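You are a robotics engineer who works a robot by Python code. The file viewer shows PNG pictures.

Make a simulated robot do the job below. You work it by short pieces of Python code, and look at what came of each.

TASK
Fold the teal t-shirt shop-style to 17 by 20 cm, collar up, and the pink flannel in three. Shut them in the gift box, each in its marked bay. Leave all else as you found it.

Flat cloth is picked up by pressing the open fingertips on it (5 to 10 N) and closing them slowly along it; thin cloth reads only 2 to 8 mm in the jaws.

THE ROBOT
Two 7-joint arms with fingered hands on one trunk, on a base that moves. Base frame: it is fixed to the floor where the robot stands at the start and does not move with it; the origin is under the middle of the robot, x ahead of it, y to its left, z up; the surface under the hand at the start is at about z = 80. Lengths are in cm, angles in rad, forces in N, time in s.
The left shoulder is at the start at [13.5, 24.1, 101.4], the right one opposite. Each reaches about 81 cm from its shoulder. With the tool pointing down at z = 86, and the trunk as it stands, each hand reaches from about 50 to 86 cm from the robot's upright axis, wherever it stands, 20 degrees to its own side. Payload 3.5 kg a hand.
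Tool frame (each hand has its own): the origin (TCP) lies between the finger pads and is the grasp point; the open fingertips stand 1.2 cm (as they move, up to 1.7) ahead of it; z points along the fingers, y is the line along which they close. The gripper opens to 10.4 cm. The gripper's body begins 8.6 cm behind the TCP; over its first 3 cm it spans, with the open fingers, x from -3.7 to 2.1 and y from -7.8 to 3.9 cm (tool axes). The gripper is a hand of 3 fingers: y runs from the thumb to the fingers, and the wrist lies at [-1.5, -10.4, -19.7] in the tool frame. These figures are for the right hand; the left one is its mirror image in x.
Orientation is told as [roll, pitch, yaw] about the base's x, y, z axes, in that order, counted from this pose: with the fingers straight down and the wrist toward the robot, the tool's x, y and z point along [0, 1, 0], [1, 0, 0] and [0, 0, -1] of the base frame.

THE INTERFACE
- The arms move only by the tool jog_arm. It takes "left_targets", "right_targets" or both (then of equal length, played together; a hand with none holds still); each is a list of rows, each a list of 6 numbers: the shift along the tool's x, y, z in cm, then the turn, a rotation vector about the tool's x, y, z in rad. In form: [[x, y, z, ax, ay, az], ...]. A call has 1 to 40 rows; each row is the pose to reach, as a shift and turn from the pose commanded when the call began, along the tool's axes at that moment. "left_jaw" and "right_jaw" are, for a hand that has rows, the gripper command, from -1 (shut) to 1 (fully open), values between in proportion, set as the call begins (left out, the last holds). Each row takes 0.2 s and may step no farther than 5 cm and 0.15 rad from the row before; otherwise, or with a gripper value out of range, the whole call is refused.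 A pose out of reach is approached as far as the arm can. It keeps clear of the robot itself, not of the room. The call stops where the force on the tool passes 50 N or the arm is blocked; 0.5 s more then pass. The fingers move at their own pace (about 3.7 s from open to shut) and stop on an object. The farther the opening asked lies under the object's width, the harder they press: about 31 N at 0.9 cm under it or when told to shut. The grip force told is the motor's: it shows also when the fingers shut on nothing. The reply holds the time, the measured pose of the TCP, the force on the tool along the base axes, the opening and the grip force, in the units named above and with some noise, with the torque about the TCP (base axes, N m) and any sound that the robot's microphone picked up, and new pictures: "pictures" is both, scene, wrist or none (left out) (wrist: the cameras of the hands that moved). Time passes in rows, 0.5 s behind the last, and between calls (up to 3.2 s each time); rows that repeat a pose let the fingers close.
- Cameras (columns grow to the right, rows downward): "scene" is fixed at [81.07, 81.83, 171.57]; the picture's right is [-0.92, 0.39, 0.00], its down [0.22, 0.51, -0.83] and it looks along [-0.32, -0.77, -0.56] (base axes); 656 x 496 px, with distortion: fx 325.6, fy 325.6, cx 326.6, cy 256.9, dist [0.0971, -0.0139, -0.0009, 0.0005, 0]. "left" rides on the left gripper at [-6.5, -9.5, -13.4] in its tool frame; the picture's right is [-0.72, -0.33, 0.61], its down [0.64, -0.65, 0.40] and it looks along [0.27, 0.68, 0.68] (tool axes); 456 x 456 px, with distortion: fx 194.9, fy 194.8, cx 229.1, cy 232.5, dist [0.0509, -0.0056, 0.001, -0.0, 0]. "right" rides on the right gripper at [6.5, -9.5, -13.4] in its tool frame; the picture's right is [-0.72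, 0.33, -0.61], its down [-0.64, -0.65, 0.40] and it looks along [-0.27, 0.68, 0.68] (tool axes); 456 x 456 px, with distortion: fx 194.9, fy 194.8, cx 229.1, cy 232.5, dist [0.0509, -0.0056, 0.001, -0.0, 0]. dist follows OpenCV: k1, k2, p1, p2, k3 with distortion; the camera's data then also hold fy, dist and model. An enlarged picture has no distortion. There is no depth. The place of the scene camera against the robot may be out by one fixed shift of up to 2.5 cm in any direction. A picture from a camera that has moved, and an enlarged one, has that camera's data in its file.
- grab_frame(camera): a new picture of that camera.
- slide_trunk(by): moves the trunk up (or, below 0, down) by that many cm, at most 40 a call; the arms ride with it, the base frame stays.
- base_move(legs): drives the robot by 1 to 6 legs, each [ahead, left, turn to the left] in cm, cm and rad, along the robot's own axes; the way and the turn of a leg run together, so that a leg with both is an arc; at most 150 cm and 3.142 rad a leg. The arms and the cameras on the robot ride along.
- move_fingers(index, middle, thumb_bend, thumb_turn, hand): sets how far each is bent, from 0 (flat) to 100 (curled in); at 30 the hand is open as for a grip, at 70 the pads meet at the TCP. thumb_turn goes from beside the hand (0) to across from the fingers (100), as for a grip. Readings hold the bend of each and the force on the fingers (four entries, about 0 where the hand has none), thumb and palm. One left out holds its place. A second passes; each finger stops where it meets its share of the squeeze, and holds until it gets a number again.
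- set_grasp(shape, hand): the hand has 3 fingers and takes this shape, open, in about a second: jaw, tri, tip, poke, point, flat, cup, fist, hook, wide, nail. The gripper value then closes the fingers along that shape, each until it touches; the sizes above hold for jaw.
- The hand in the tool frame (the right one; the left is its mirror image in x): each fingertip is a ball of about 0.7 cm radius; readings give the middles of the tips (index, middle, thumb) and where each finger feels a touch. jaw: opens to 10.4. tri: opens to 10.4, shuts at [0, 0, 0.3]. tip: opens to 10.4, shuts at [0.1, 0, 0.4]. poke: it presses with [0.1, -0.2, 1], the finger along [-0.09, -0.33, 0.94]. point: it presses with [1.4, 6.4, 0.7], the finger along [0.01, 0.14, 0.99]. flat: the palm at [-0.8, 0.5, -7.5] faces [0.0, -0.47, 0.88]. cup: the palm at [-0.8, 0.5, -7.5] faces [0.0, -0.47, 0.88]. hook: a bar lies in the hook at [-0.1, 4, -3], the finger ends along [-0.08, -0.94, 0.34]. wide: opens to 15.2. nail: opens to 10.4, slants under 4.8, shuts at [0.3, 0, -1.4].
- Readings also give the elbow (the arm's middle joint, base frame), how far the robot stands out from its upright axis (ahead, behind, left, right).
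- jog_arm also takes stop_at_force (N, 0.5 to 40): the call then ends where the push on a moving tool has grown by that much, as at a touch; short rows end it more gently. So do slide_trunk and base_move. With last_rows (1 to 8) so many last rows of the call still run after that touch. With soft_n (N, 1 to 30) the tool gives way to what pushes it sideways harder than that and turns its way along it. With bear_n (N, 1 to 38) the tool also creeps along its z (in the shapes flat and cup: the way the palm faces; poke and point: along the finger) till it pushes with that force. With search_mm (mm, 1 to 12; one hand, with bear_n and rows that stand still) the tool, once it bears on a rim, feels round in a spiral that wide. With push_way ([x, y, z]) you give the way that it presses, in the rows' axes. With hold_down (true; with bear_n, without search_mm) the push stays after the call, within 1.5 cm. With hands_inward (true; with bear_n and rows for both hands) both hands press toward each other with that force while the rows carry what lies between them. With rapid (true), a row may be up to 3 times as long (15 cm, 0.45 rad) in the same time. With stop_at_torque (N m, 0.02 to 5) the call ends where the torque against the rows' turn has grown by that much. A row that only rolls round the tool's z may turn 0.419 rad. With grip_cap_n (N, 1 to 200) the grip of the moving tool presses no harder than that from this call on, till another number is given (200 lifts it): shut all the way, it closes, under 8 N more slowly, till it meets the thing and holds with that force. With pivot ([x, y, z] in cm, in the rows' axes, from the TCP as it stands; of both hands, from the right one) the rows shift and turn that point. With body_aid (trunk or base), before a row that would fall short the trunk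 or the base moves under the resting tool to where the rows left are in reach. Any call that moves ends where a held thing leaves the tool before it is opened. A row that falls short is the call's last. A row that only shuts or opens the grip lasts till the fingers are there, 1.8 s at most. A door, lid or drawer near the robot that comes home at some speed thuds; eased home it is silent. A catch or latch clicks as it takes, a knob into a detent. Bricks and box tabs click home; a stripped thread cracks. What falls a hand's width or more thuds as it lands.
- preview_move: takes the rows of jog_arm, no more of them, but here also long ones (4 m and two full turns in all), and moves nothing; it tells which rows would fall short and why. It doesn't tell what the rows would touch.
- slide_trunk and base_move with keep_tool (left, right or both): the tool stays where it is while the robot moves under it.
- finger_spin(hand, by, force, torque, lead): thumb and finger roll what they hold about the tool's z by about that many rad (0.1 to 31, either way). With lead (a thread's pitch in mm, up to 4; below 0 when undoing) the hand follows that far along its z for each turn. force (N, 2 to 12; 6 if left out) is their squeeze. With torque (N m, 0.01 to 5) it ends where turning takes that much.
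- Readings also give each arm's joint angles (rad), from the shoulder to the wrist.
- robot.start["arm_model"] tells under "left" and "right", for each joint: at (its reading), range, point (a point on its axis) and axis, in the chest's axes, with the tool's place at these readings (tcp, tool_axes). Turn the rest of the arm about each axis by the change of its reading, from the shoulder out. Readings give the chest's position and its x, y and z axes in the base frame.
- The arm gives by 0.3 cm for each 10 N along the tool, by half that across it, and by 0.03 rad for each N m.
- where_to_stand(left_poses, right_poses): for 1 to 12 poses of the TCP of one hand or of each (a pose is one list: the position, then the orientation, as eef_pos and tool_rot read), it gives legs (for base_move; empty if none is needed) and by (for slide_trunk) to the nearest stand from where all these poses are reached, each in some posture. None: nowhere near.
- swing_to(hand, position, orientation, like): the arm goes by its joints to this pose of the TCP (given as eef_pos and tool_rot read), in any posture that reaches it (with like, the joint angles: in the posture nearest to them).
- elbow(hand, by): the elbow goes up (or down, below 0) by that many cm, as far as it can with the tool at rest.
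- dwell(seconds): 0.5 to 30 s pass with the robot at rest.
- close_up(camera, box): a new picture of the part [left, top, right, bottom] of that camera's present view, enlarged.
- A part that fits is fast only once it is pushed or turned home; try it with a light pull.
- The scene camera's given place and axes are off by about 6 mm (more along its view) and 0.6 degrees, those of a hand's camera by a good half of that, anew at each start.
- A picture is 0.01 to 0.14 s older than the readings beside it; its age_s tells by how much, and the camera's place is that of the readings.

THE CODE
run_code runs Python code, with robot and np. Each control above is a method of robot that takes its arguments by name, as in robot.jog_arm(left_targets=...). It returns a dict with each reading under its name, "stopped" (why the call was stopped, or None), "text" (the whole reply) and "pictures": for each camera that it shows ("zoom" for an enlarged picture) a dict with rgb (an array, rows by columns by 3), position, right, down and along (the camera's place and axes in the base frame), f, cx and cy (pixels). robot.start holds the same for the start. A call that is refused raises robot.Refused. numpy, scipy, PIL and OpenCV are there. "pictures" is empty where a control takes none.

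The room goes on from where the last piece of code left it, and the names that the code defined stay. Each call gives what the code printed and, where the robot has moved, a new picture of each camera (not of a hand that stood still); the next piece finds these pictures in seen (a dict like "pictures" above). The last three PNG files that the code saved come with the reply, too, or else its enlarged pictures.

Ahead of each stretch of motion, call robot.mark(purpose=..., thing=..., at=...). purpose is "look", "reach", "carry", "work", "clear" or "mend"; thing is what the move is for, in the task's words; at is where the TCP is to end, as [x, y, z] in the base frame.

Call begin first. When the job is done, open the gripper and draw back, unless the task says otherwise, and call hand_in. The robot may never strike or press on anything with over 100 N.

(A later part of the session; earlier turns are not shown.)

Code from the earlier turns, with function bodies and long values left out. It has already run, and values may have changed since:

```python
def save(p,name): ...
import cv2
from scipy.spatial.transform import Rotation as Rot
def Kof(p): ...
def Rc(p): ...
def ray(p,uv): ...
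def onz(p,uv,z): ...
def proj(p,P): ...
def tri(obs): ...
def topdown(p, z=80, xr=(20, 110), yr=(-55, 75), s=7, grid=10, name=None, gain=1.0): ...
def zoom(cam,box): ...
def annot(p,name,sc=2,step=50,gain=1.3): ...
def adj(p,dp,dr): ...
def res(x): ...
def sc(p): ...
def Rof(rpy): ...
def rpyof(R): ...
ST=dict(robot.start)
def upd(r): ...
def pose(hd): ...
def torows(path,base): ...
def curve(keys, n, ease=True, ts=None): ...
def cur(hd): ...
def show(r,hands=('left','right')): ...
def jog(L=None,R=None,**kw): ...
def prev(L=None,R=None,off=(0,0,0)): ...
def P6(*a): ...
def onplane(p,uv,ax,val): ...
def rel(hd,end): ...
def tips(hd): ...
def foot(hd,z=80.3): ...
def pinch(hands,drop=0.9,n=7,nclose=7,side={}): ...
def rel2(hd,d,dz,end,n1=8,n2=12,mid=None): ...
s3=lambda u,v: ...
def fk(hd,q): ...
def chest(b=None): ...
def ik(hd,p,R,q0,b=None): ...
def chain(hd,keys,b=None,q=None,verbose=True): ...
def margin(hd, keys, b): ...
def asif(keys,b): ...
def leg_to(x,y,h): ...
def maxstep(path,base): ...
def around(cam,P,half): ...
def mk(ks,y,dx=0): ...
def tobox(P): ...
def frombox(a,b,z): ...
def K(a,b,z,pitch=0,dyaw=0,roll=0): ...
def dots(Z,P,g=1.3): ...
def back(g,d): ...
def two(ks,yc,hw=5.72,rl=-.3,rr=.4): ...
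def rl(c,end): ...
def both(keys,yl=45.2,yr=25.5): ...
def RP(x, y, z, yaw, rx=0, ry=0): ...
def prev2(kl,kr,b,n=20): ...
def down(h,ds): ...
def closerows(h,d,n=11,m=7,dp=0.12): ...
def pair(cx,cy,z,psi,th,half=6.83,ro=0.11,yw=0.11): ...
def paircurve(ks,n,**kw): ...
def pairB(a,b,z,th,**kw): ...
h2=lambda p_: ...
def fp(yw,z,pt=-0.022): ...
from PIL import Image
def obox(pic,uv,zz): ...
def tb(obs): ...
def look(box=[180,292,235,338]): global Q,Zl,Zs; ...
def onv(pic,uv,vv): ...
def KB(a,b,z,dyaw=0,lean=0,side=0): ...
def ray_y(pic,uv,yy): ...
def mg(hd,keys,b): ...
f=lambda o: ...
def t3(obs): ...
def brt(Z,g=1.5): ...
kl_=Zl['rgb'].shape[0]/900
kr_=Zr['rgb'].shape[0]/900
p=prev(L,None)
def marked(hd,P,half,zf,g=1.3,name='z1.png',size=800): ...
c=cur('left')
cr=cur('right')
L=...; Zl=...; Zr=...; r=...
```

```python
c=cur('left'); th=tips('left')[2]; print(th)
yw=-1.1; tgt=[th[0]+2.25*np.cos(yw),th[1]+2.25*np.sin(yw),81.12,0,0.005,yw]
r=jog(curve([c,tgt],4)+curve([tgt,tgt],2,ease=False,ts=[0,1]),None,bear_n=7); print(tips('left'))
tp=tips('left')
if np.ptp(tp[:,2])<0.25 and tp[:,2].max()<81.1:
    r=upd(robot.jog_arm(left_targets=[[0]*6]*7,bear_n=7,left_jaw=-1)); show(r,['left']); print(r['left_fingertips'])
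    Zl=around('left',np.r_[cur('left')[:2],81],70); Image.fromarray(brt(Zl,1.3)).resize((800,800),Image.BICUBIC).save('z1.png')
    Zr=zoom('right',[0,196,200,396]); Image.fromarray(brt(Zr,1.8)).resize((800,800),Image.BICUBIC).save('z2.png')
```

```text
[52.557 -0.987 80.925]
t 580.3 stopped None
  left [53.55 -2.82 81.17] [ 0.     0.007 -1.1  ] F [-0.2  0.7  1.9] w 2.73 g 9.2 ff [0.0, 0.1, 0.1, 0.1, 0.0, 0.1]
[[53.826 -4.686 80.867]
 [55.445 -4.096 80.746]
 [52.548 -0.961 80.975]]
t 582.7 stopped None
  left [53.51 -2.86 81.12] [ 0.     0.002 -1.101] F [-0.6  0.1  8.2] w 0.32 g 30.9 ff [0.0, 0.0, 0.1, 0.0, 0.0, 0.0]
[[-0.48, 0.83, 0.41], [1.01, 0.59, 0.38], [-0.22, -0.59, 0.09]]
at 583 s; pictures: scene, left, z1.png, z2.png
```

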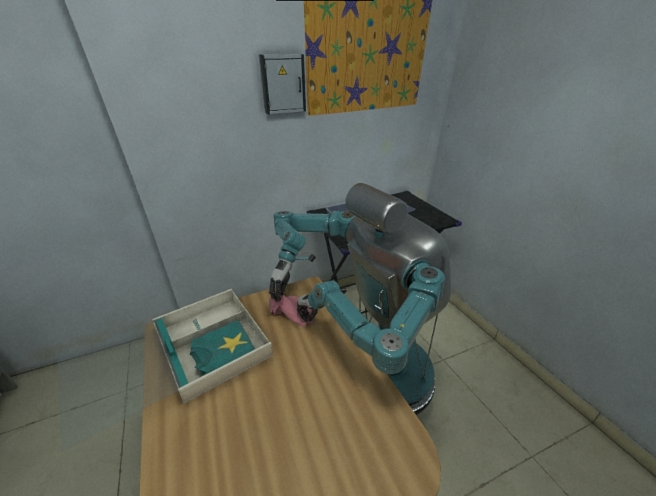

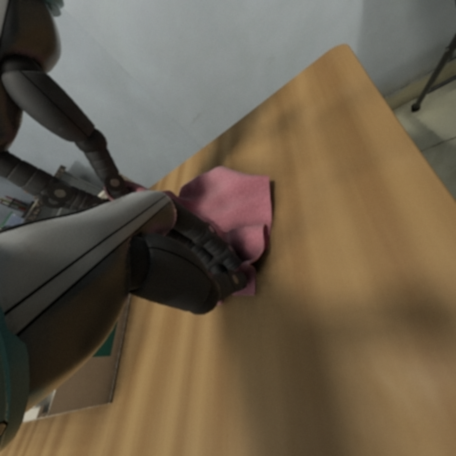

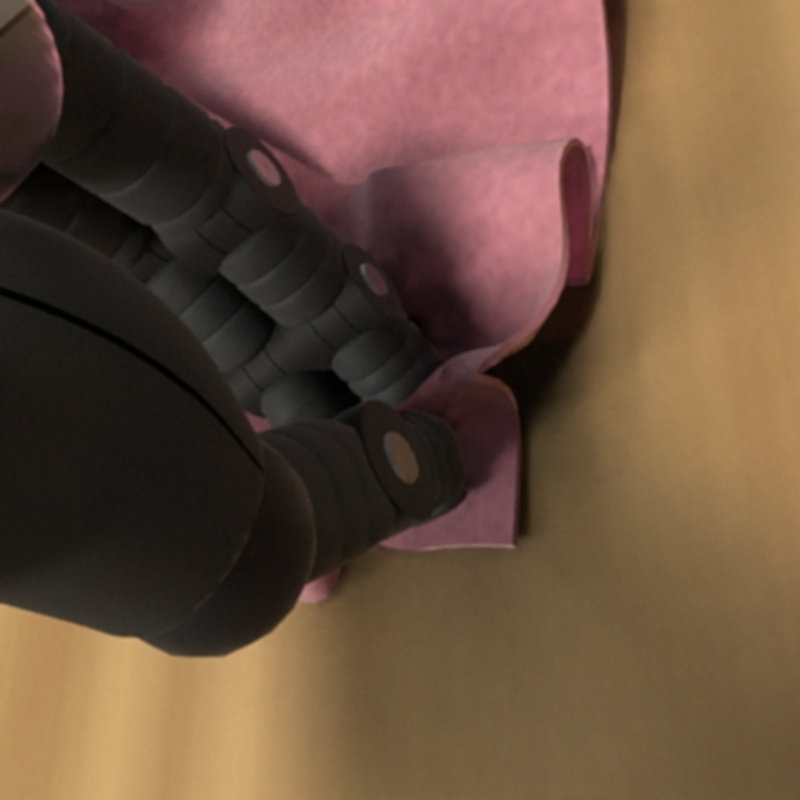

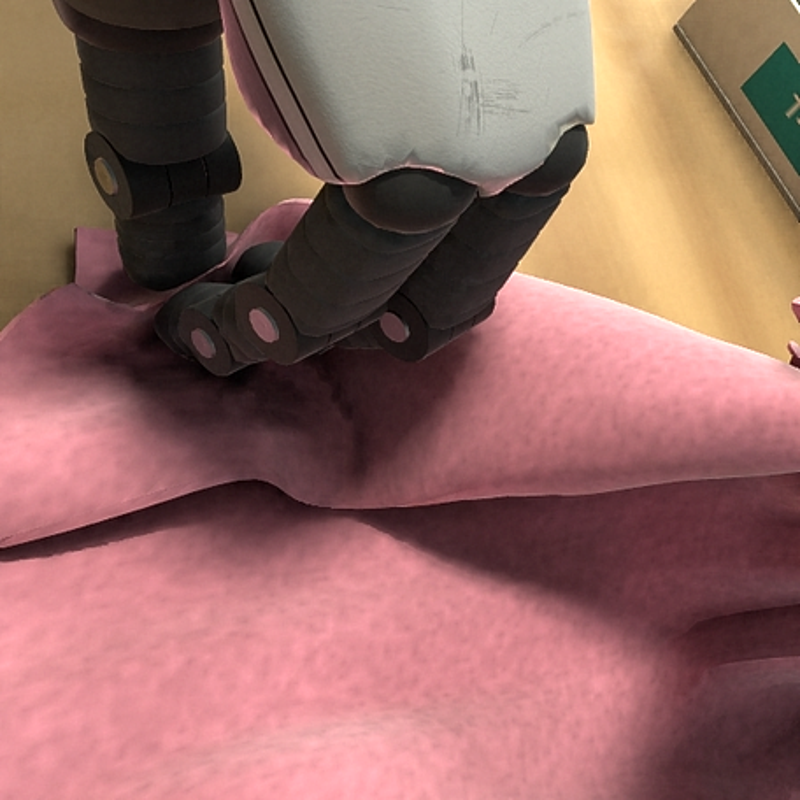

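```python
robot.mark(purpose='mend',thing='pink flannel',at=[56,-5,113])
c=cur('left'); cr=cur('right')
kl=[c,c+[0,0,3.5,0,0,0],[53.8,-2.5,93,0,-0.1,-1.1],[55,-3.5,104,0,-0.3,-1.0],[56,-5,113,0,-0.5,-0.9]]
kr=[cr,cr+[0.8,-0.8,1.2,0,0,0],[66,-14,93,0,-0.2,0.85],[68,-20,95,0,-0.1,1.05],[68,-23,95,0,-0.1,1.15]]
ts=[0,4,9,14,19]
L=curve(kl,19,ts=ts,ease=False);R=curve(kr,19,ts=ts,ease=False)
p=prev(L,R)
if 'every row' in p['text']:
    r=jog(L[:5],R[:5]); print(r['left_fingertips'])
    if r['left_width']>0.1 or True:
        Zl=around('left',np.r_[cur('left')[:3]],80); Image.fromarray(brt(Zl,1.3)).resize((800,800),Image.BICUBIC).save('z1.png')
        Zr=zoom('right',[0,160,260,420]); Image.fromarray(brt(Zr,1.8)).resize((800,800),Image.BICUBIC).save('z2.png')
```

```text
every row is in reach
left fingertips at the last pose, as now bent (base frame): [[56.2, -6.2, 112.6], [57.3, -5.1, 112.6], [55.6, -4.9, 112.2]]
right fingertips at the last pose, as now bent (base frame): [[67.8, -22.4, 94.6], [69.3, -23.1, 94.5], [67.7, -23.9, 94.5]]
t 584.8 stopped None
  left [53.49 -2.8  85.54] [ 0.     0.009 -1.101] F [ 0.   0.3 -0.9] w 0.32 g 31.0 ff [0.0, 0.0, 0.0, 0.0, 0.0, 0.0]
  right [ 63.84 -10.92  90.85] [ 0.    -0.274  0.728] F [-0.3  0.1 -0.1] w 0.0 g 30.7 ff [0.0, 0.0, 0.1, 0.0, 0.1, 0.0]
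[[-0.48, 0.83, 0.41], [1.01, 0.59, 0.38], [-0.22, -0.59, 0.09]]
at 585 s; pictures: scene, right, left, z1.png, z2.png
```

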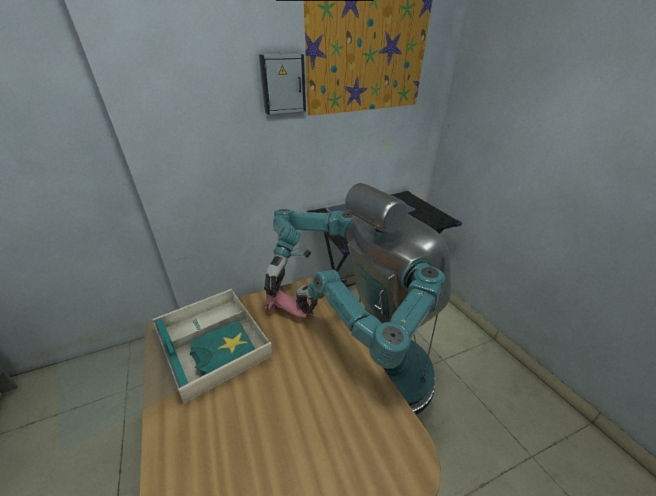

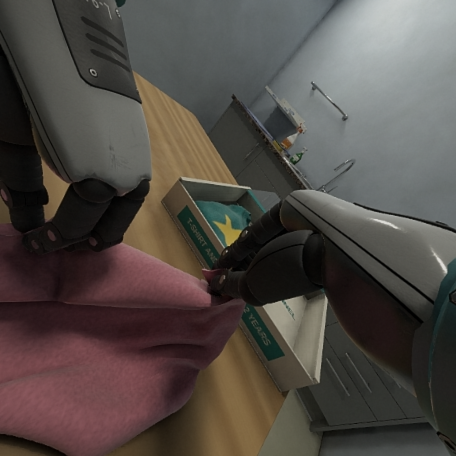

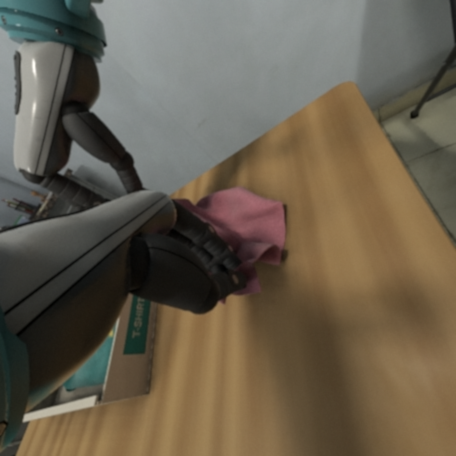

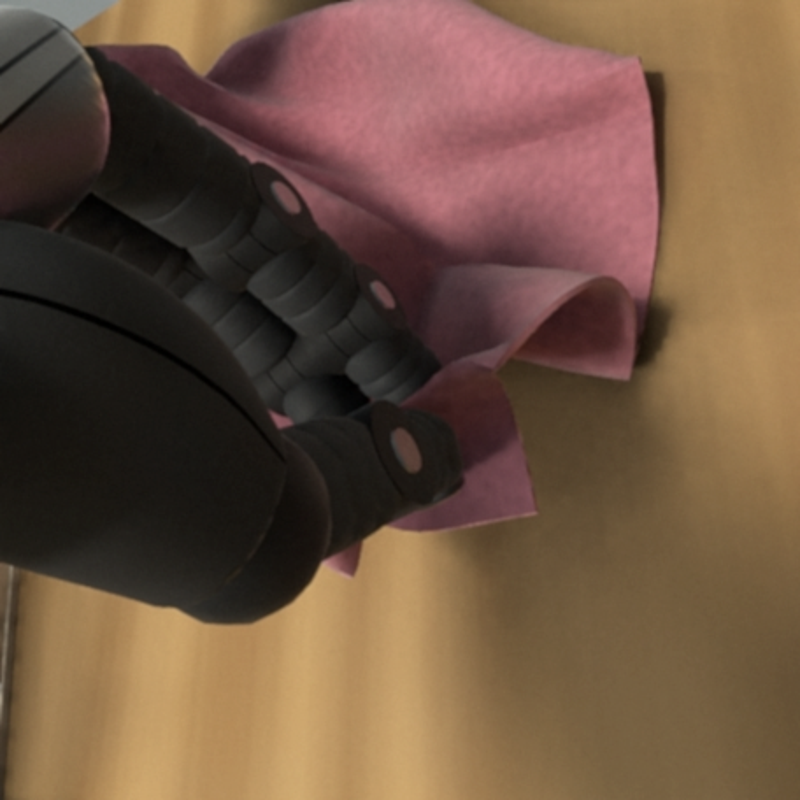

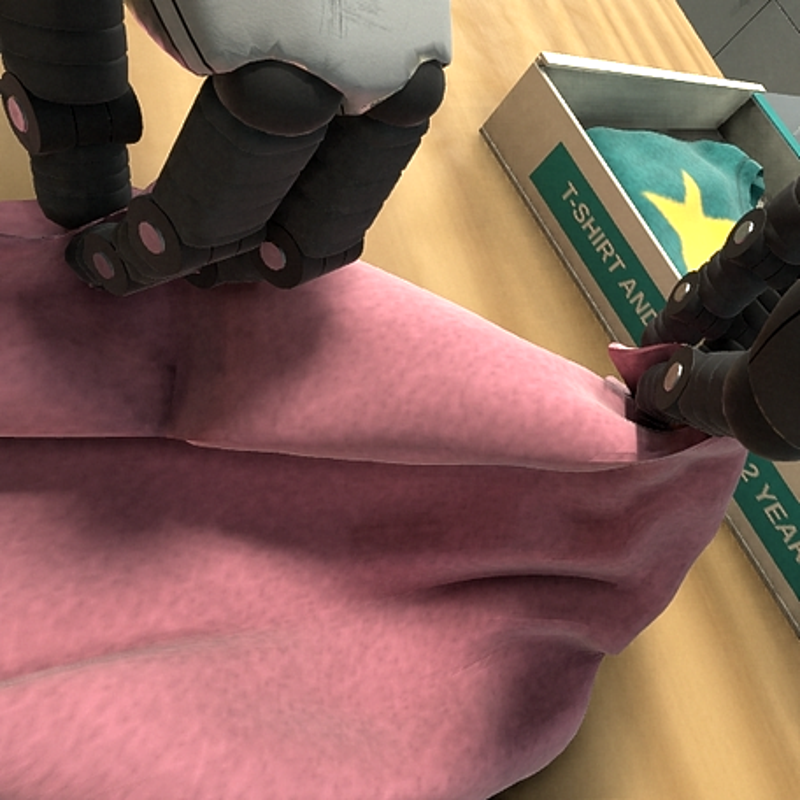

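```python
r=jog(L[5:],R[5:],right_jaw=-0.45)
Zs=zoom('scene',[240,220,350,330]); Image.fromarray(brt(Zs)).resize((984,753),Image.BICUBIC).save('z0.png')
for h,g in (('left',1.2),('right',1.7)):
    Q=robot.grab_frame(camera=h)['pictures'][h]; Image.fromarray(brt(Q,g)).resize((800,800),Image.BICUBIC).save(h+'.png')
```

```text
t 588.1 stopped None
  left [ 55.92  -4.87 113.04] [ 0.    -0.506 -0.897] F [-0.1  0.3 -0.5] w 0.0 g 30.4 ff [0.1, 0.0, 0.0, 0.0, 0.1, 0.0]
  right [ 68.04 -23.05  94.98] [ 0.002 -0.107  1.15 ] F [-0.1  0.4 -0.1] w 3.04 g 0.0 ff [0.0, 0.1, 0.0, 0.0, 0.1, 0.0]
at 589 s; pictures: scene, right, left, z0.png, left.png, right.png
```

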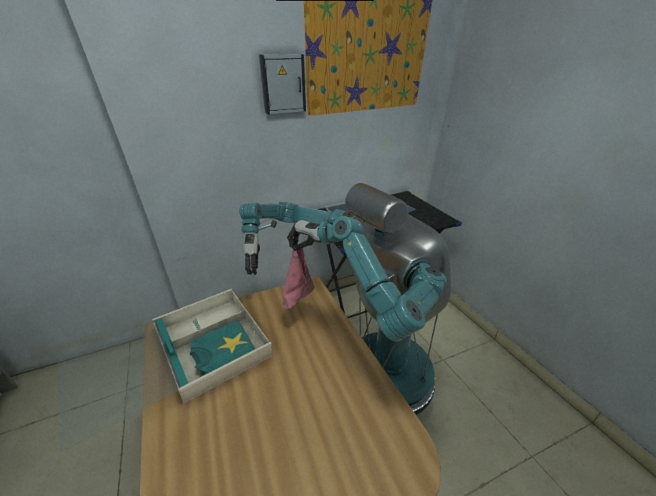

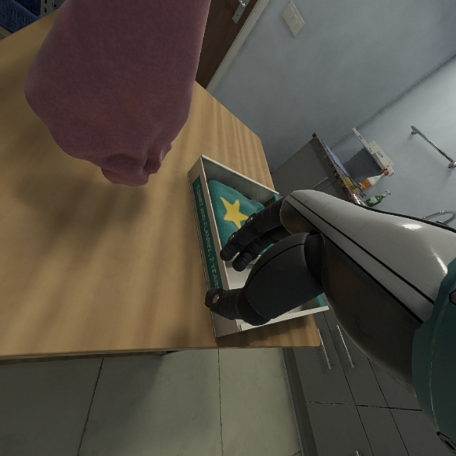

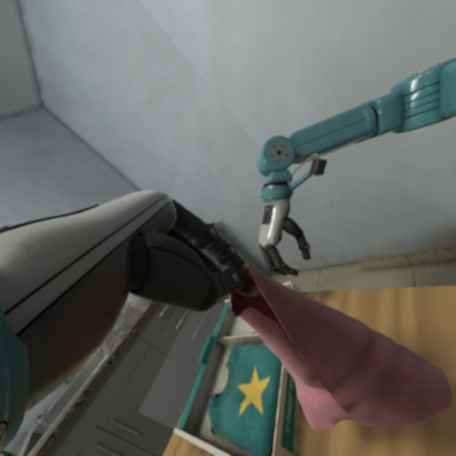

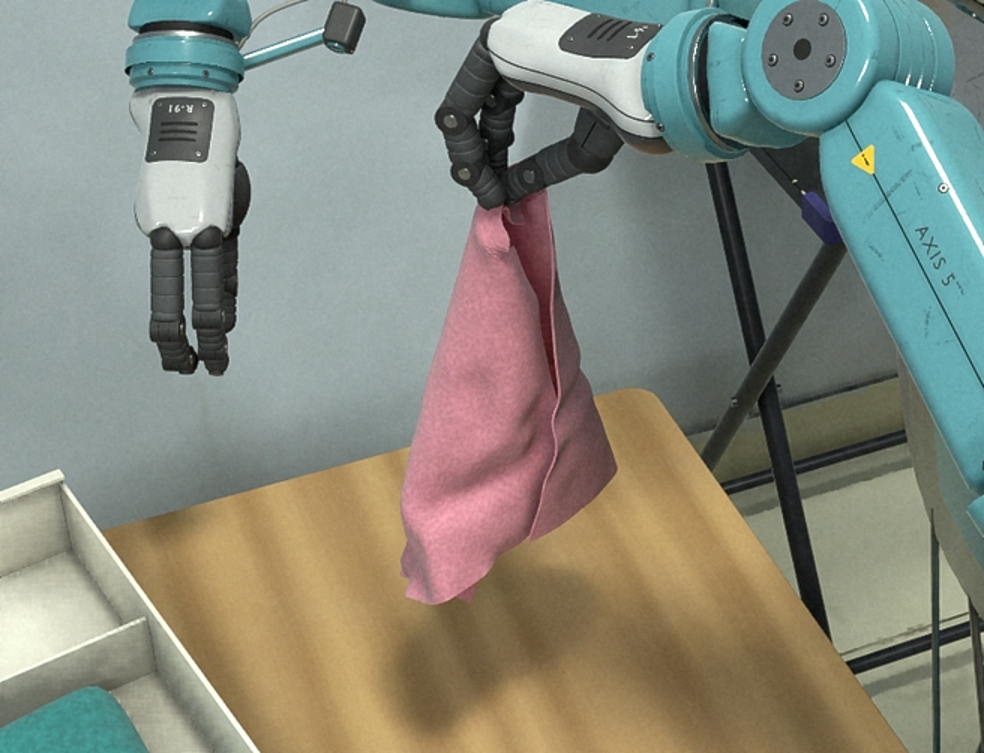

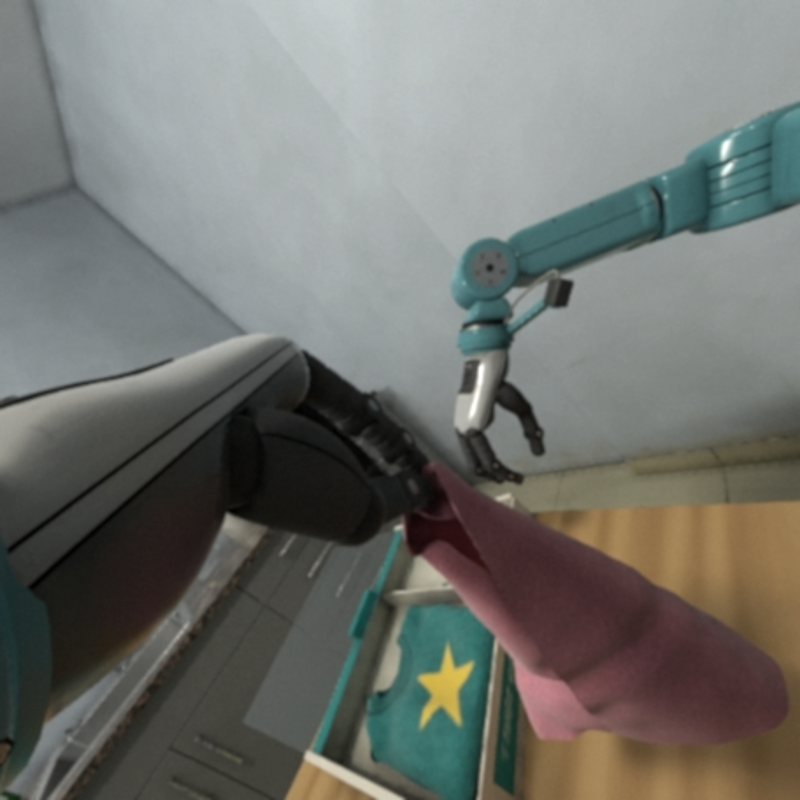

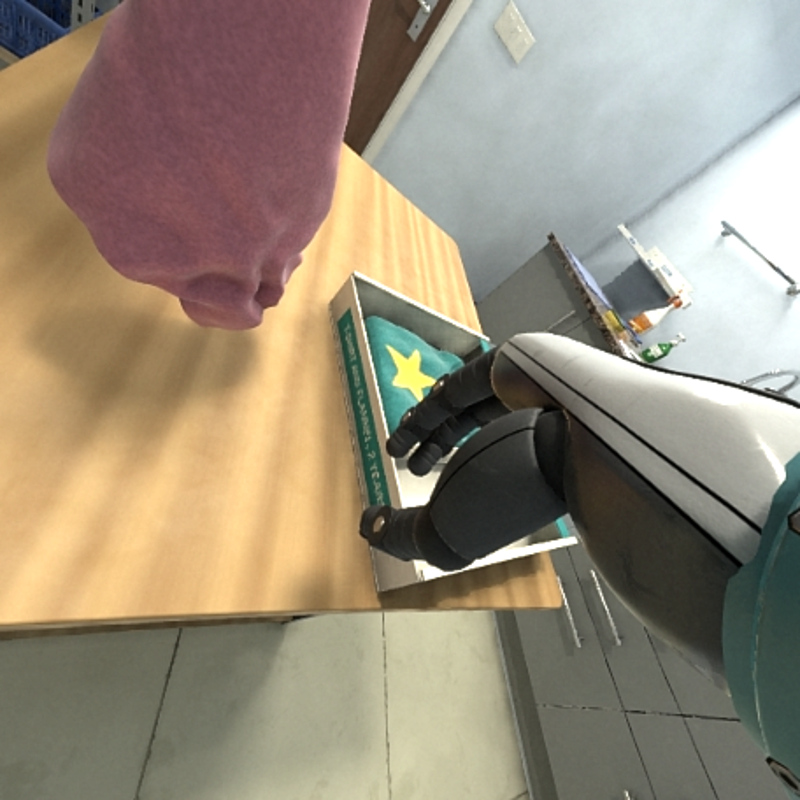

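```python
Zs=zoom('scene',[272,272,322,318]); Image.fromarray(brt(Zs)).resize((984,753),Image.BICUBIC).save('z0.png')
Zr=zoom('right',[40,60,200,200]); Image.fromarray(brt(Zr,2.2)).resize((900,900),Image.BICUBIC).save('z2.png')
Zl=zoom('left',[220,240,456,456]); Image.fromarray(brt(Zl,1.7)).resize((900,900),Image.BICUBIC).save('z1.png')
```

```text
at 592 s; pictures: z0.png, z2.png, z1.png
```

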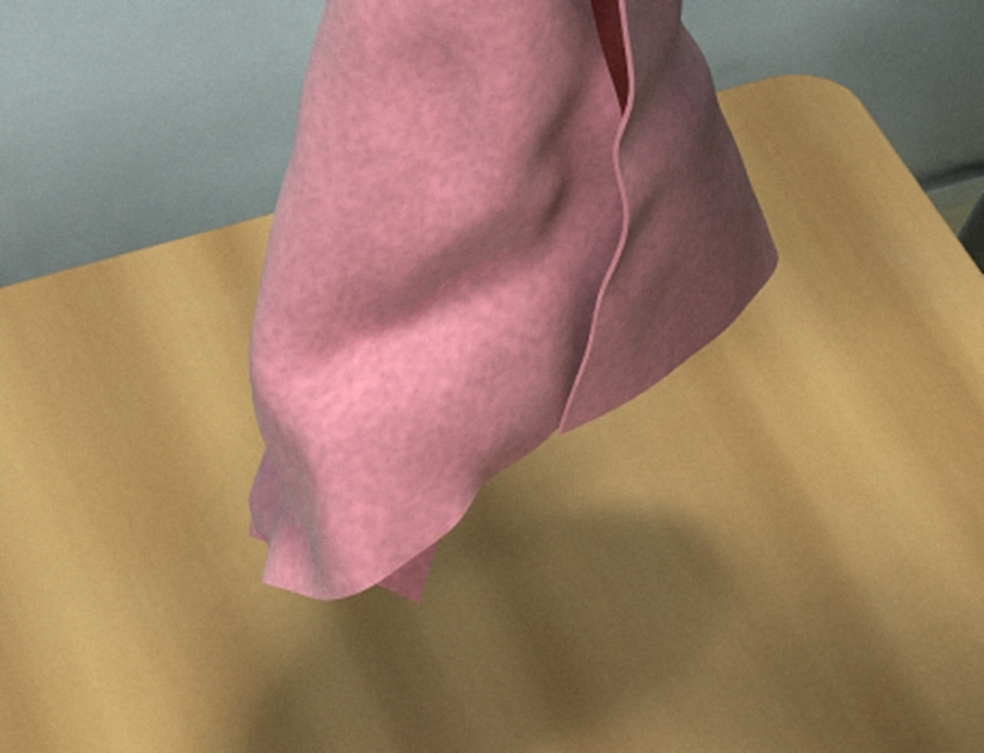

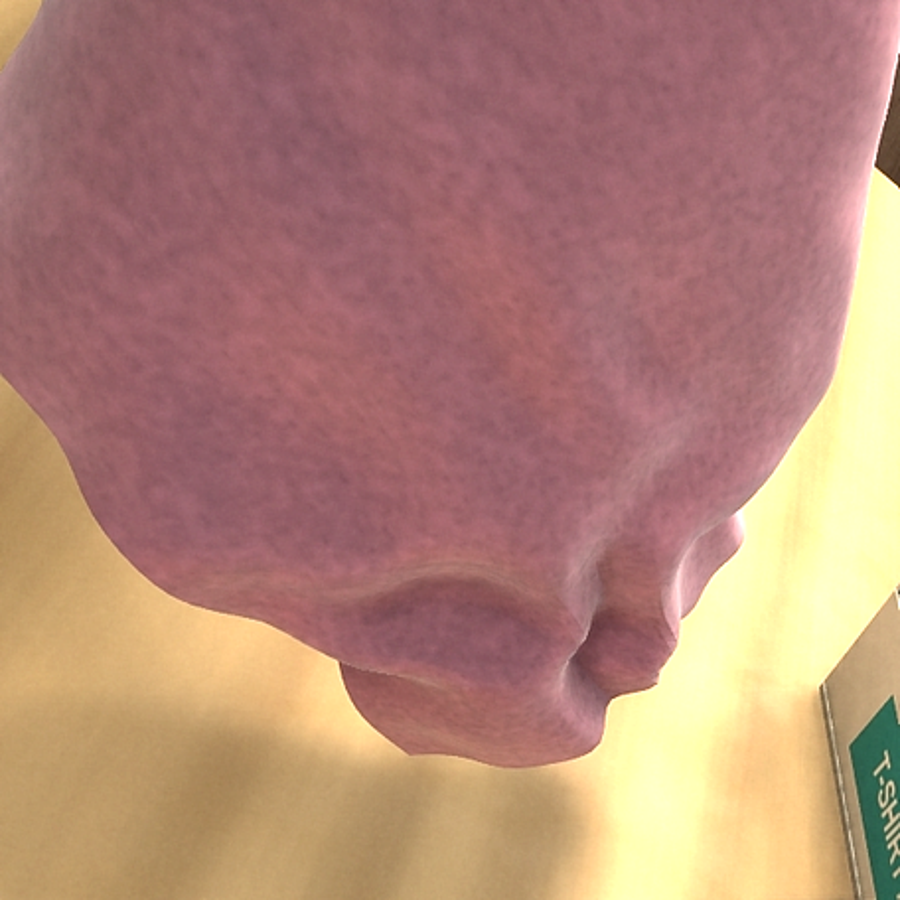

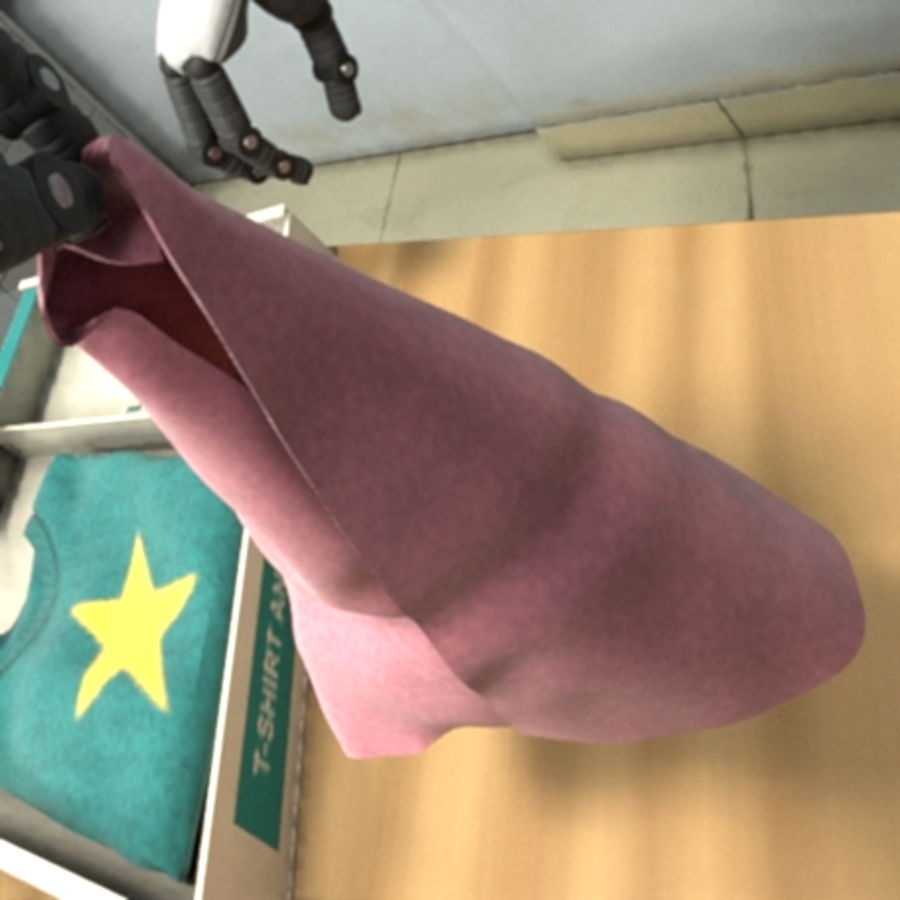

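```python
S=sc(Zs); k0=656/984; k1=456/900
print('C2',t3([(S,(562*k0,432*k0)),(Zl,(520*k1,735*k1))]))
print('hinge',t3([(S,(778*k0,260*k0)),(Zl,(862*k1,640*k1))]))
print('C4',t3([(S,(418*k0,600*k0)),(Zr,(410*k1,753*k1))]))
print('left low',t3([(S,(263*k0,580*k0)),(Zl,(350*k1,757*k1))]), t3([(S,(263*k0,580*k0)),(Zr,(657*k1,683*k1))]),t3([(S,(330*k0,600*k0)),(Zr,(742*k1,535*k1))]))
print('edge kink',t3([(S,(625*k0,205*k0)),(Zl,(412*k1,618*k1))]))
Q=robot.grab_frame(camera='right')['pictures']['right']
print('hinge by right',t3([(S,(778*k0,260*k0)),(Q,(28,95))]))
```

```text
C2 (array([56.1, -1.6, 93.1]), array([0.16, 0.16]))
hinge (array([49.3, -6.2, 92.3]), array([0.11, 0.11]))
C4 (array([58.3, -7.9, 83.6]), array([0.22, 0.22]))
left low (array([62.6, -0. , 91.7]), array([1.14, 1.14])) (array([62.5, -5.9, 87.4]), array([0.28, 0.28])) (array([62.4, -2. , 90. ]), array([0.85, 0.85]))
edge kink (array([54.8, -1.5, 99.5]), array([0.35, 0.35]))
hinge by right (array([49.3, -8.3, 90.4]), array([0.64, 0.64]))
at 592 s; pictures: none, as the robot has not moved
```

```python
robot.mark(purpose='mend',thing='pink flannel',at=[61,-14,95])
kl=[cur('left'),[60,-1.5,114,0,-0.52,-0.5],[64,1.5,114.5,0,-0.55,-0.05]]
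kr=[cur('right'),[64.5,-21,95.5,0.35,-0.15,0.6],[61.5,-16,95.5,0.65,-0.2,0.1]]
L=curve(kl,14);R=curve(kr,14)
p=prev(L,R)
if 'every row' in p['text']:
    r=jog(L,R,right_jaw=0.25)
    Zs=zoom('scene',[225,215,335,325]); Image.fromarray(brt(Zs)).resize((984,753),Image.BICUBIC).save('z0.png')
    for h,g in (('left',1.3),('right',1.9)):
        Q=robot.grab_frame(camera=h)['pictures'][h]; Image.fromarray(brt(Q,g)).resize((912,912),Image.BICUBIC).save(h+'.png')
```

```text
every row is in reach
left fingertips at the last pose, as now bent (base frame): [[64.8, 0.8, 114.4], [63.8, 2.7, 114.3], [63.7, 1.3, 114.0]]
right fingertips at the last pose, as now bent (base frame): [[63.4, -15.1, 96.0], [63.9, -16.5, 95.1], [59.2, -16.0, 94.8]]
t 595.3 stopped None
  left [ 64.08   1.56 114.47] [ 0.    -0.555 -0.051] F [-1.4 -1.7 -0.7] w 0.0 g 31.2 ff [0.0, 0.0, 0.0, 0.0, 0.0, 0.0]
  right [ 61.42 -16.02  95.51] [ 0.644 -0.199  0.101] F [-0.9  0.7 -1.1] w 6.3 g 0.0 ff [0.0, 0.0, 0.0, 0.0, 0.0, 0.0]
at 596 s; pictures: scene, right, left, z0.png, left.png, right.png
```

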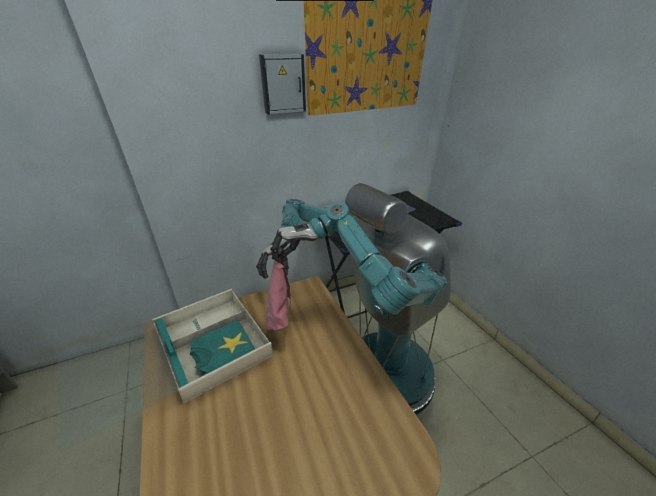

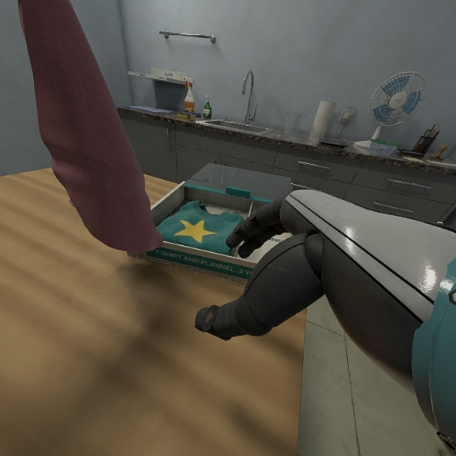

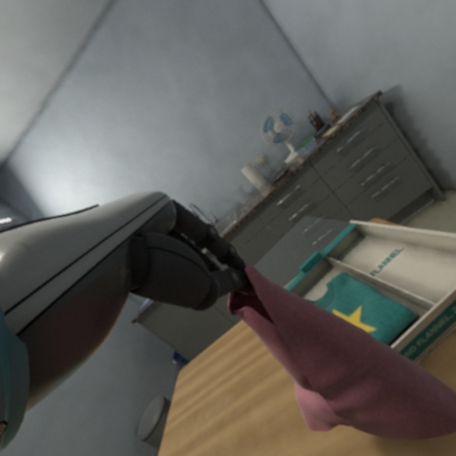

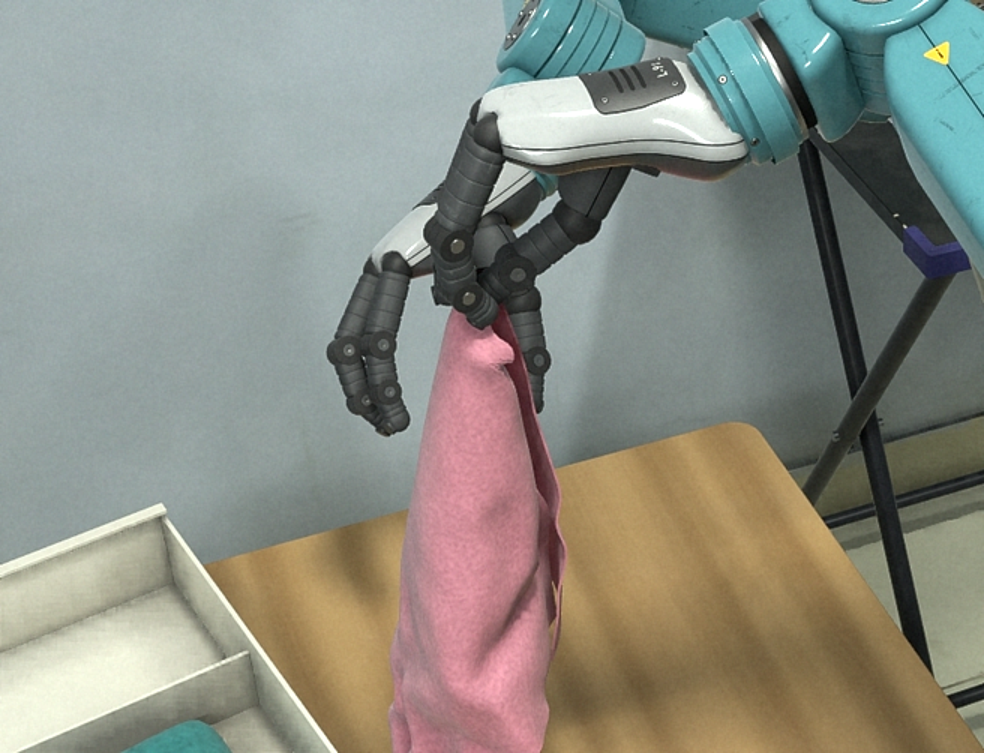

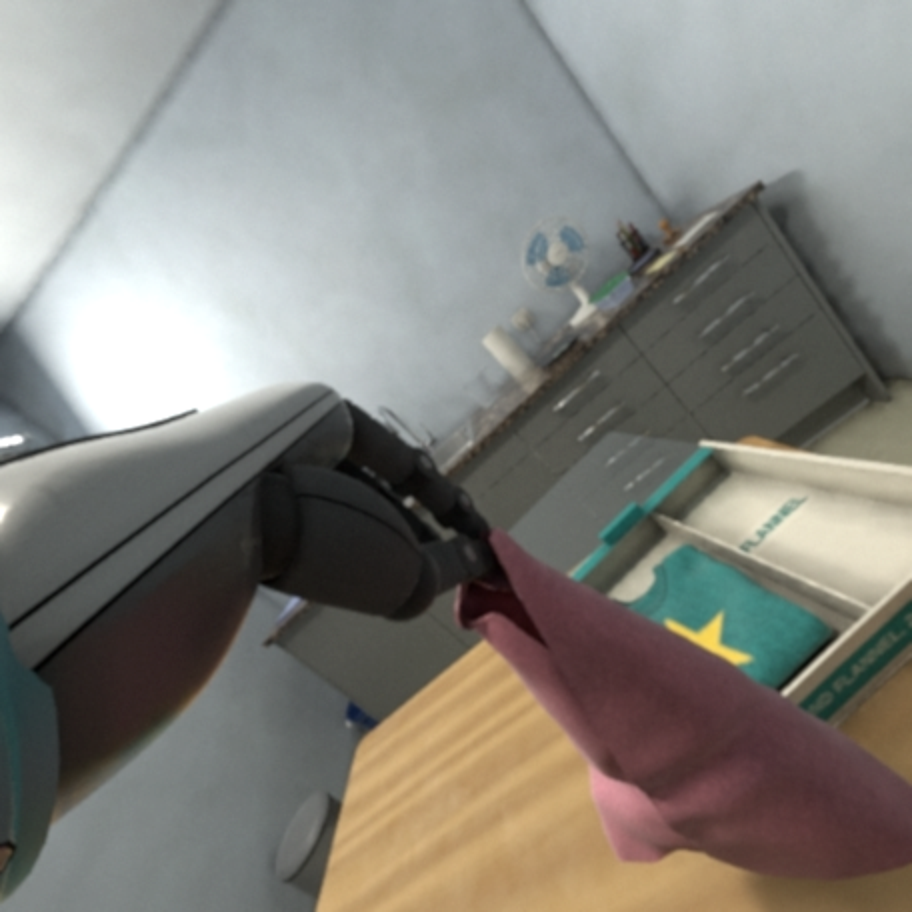

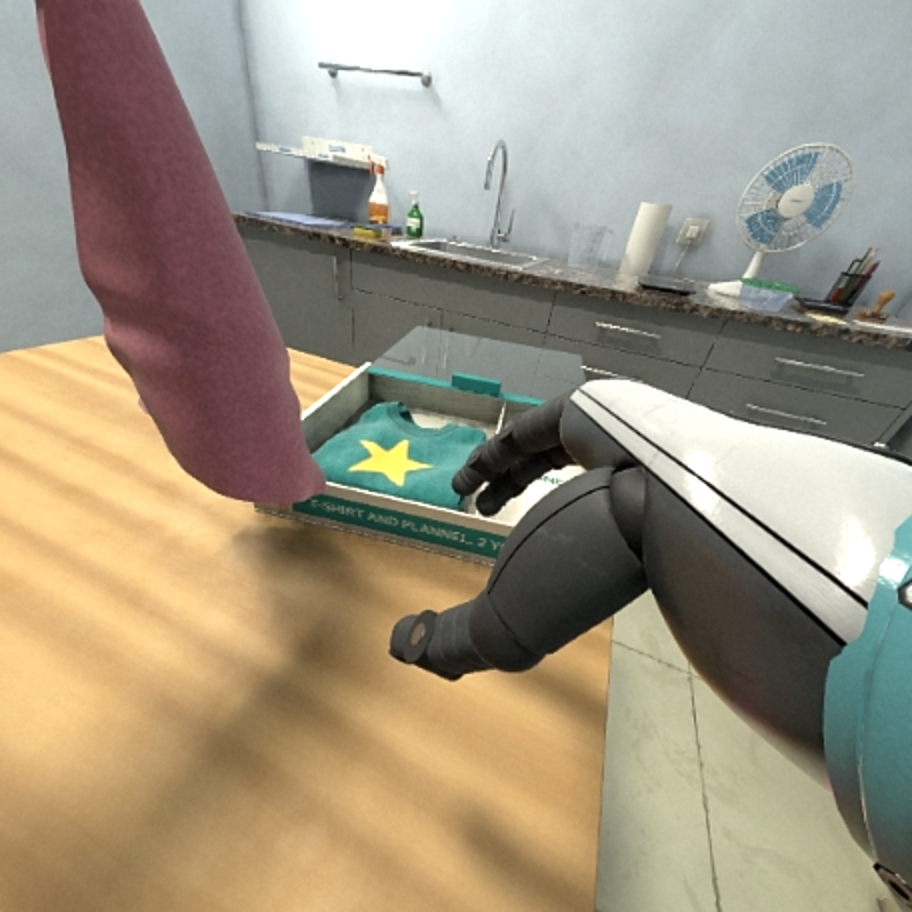

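```python
Zs=zoom('scene',[245,255,315,340]); S=sc(Zs)
Zr=zoom('right',[20,110,200,290]); Zl=zoom('left',[256,256,456,456])
Rz=Rot.from_euler('z',0.846).as_matrix()
old=np.array([[56.1,-1.6,93.1],[49.3,-6.2,92.3],[49.3,-8.3,90.4],[58.3,-7.9,83.6],[62.5,-5.9,87.4]])
new=(old-[55.92,-4.87,113.04])@Rz.T+cur('left')[:3]; print(new.round(1))
for Z_,g,nm in ((S,1.5,'z0.png'),(Zr,2.2,'z2.png'),(Zl,1.6,'z1.png')):
    im=brt(Z_,g).copy()
    for i,(a_,b_) in enumerate(proj(Z_,new)): cv2.circle(im,(int(a_),int(b_)),3,(0,255,0),-1); cv2.putText(im,str(i),(int(a_)+4,int(b_)),0,.5,(0,255,0))
    Image.fromarray(im).resize((im.shape[1]*3//2,im.shape[0]*3//2),Image.BICUBIC).save(nm)
```

```text
[[61.8  3.9 94.5]
 [60.7 -4.3 93.7]
 [62.3 -5.7 91.8]
 [67.9  1.3 85. ]
 [69.2  5.8 88.8]]
at 596 s; pictures: z0.png, z2.png, z1.png
```

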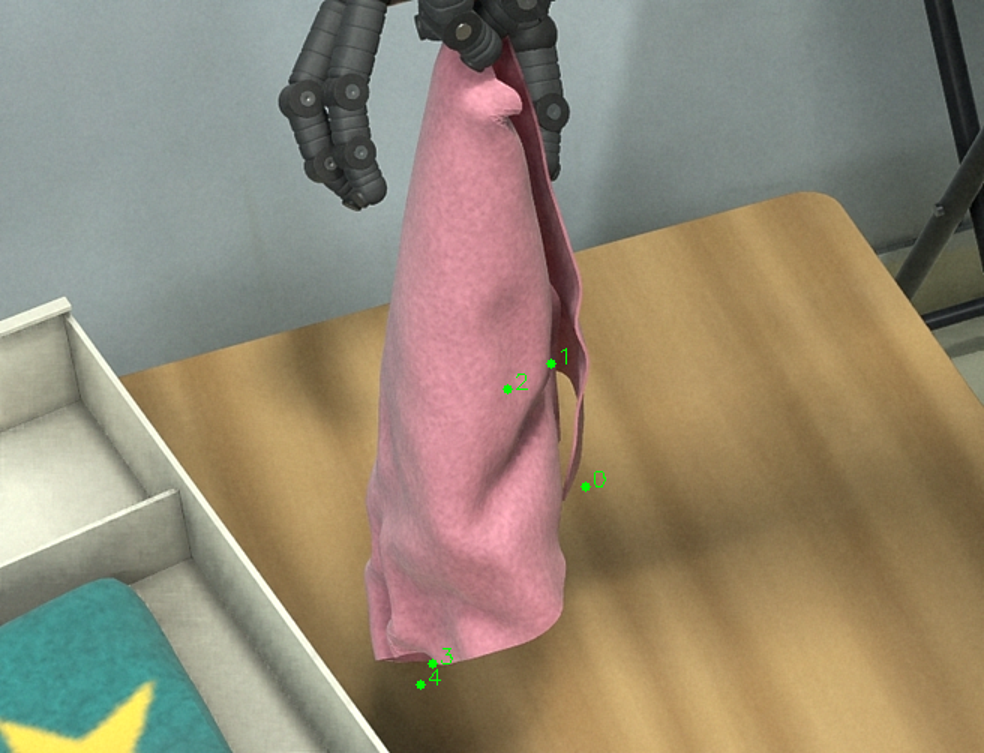

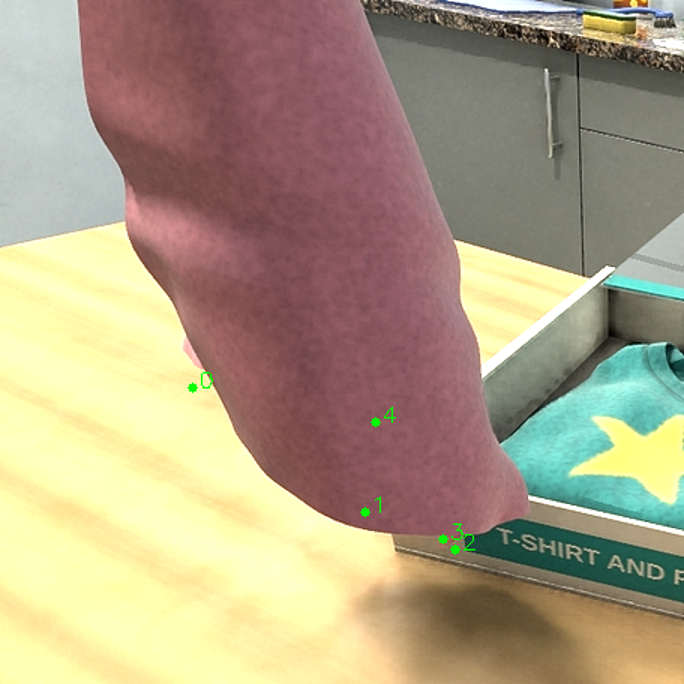

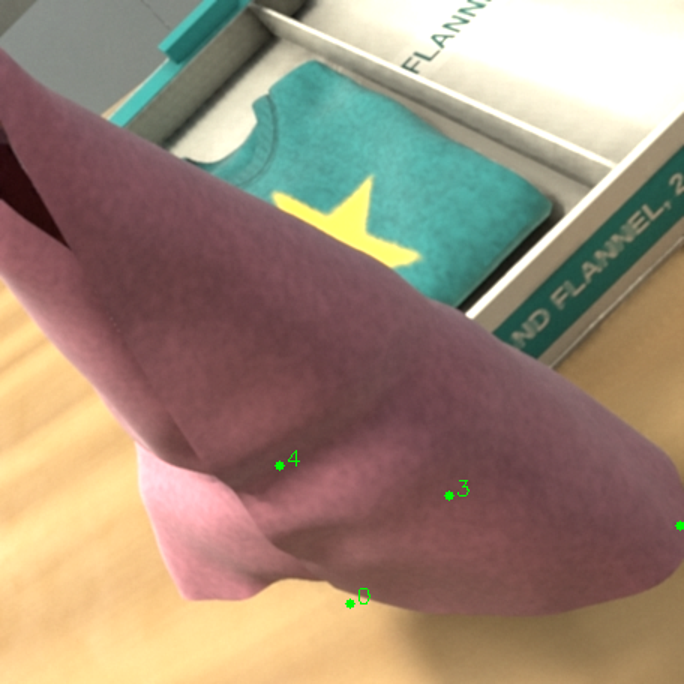

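```python
kr=[cur('right'),[62.6,-10,95.6,0.7,-0.15,0.0],[63.0,-3.3,95.6,0.72,-0.12,-0.08]]
R=curve(kr,10)
p=prev(None,R)
if 'every row' in p['text']:
    r=jog(None,R,right_jaw=0.45)
    Zs=zoom('scene',[245,255,315,340]); Image.fromarray(brt(Zs)).save('z0.png')
    for h,g in (('left',1.3),('right',1.9)):
        Q=robot.grab_frame(camera=h)['pictures'][h]; Image.fromarray(brt(Q,g)).resize((912,912),Image.BICUBIC).save(h+'.png')
```

```text
every row is in reach
right fingertips at the last pose, as now bent (base frame): [[67.0, -2.9, 96.2], [67.0, -4.2, 95.1], [59.1, -2.8, 95.0]]
t 598.4 stopped None
  right [63.1  -3.26 95.57] [ 0.719 -0.12  -0.077] F [-1.4  0.8 -1.3] w 7.46 g 0.1 ff [0.1, 0.0, 0.0, 0.0, 0.1, 0.1]
at 599 s; pictures: scene, right, z0.png, left.png, right.png
```

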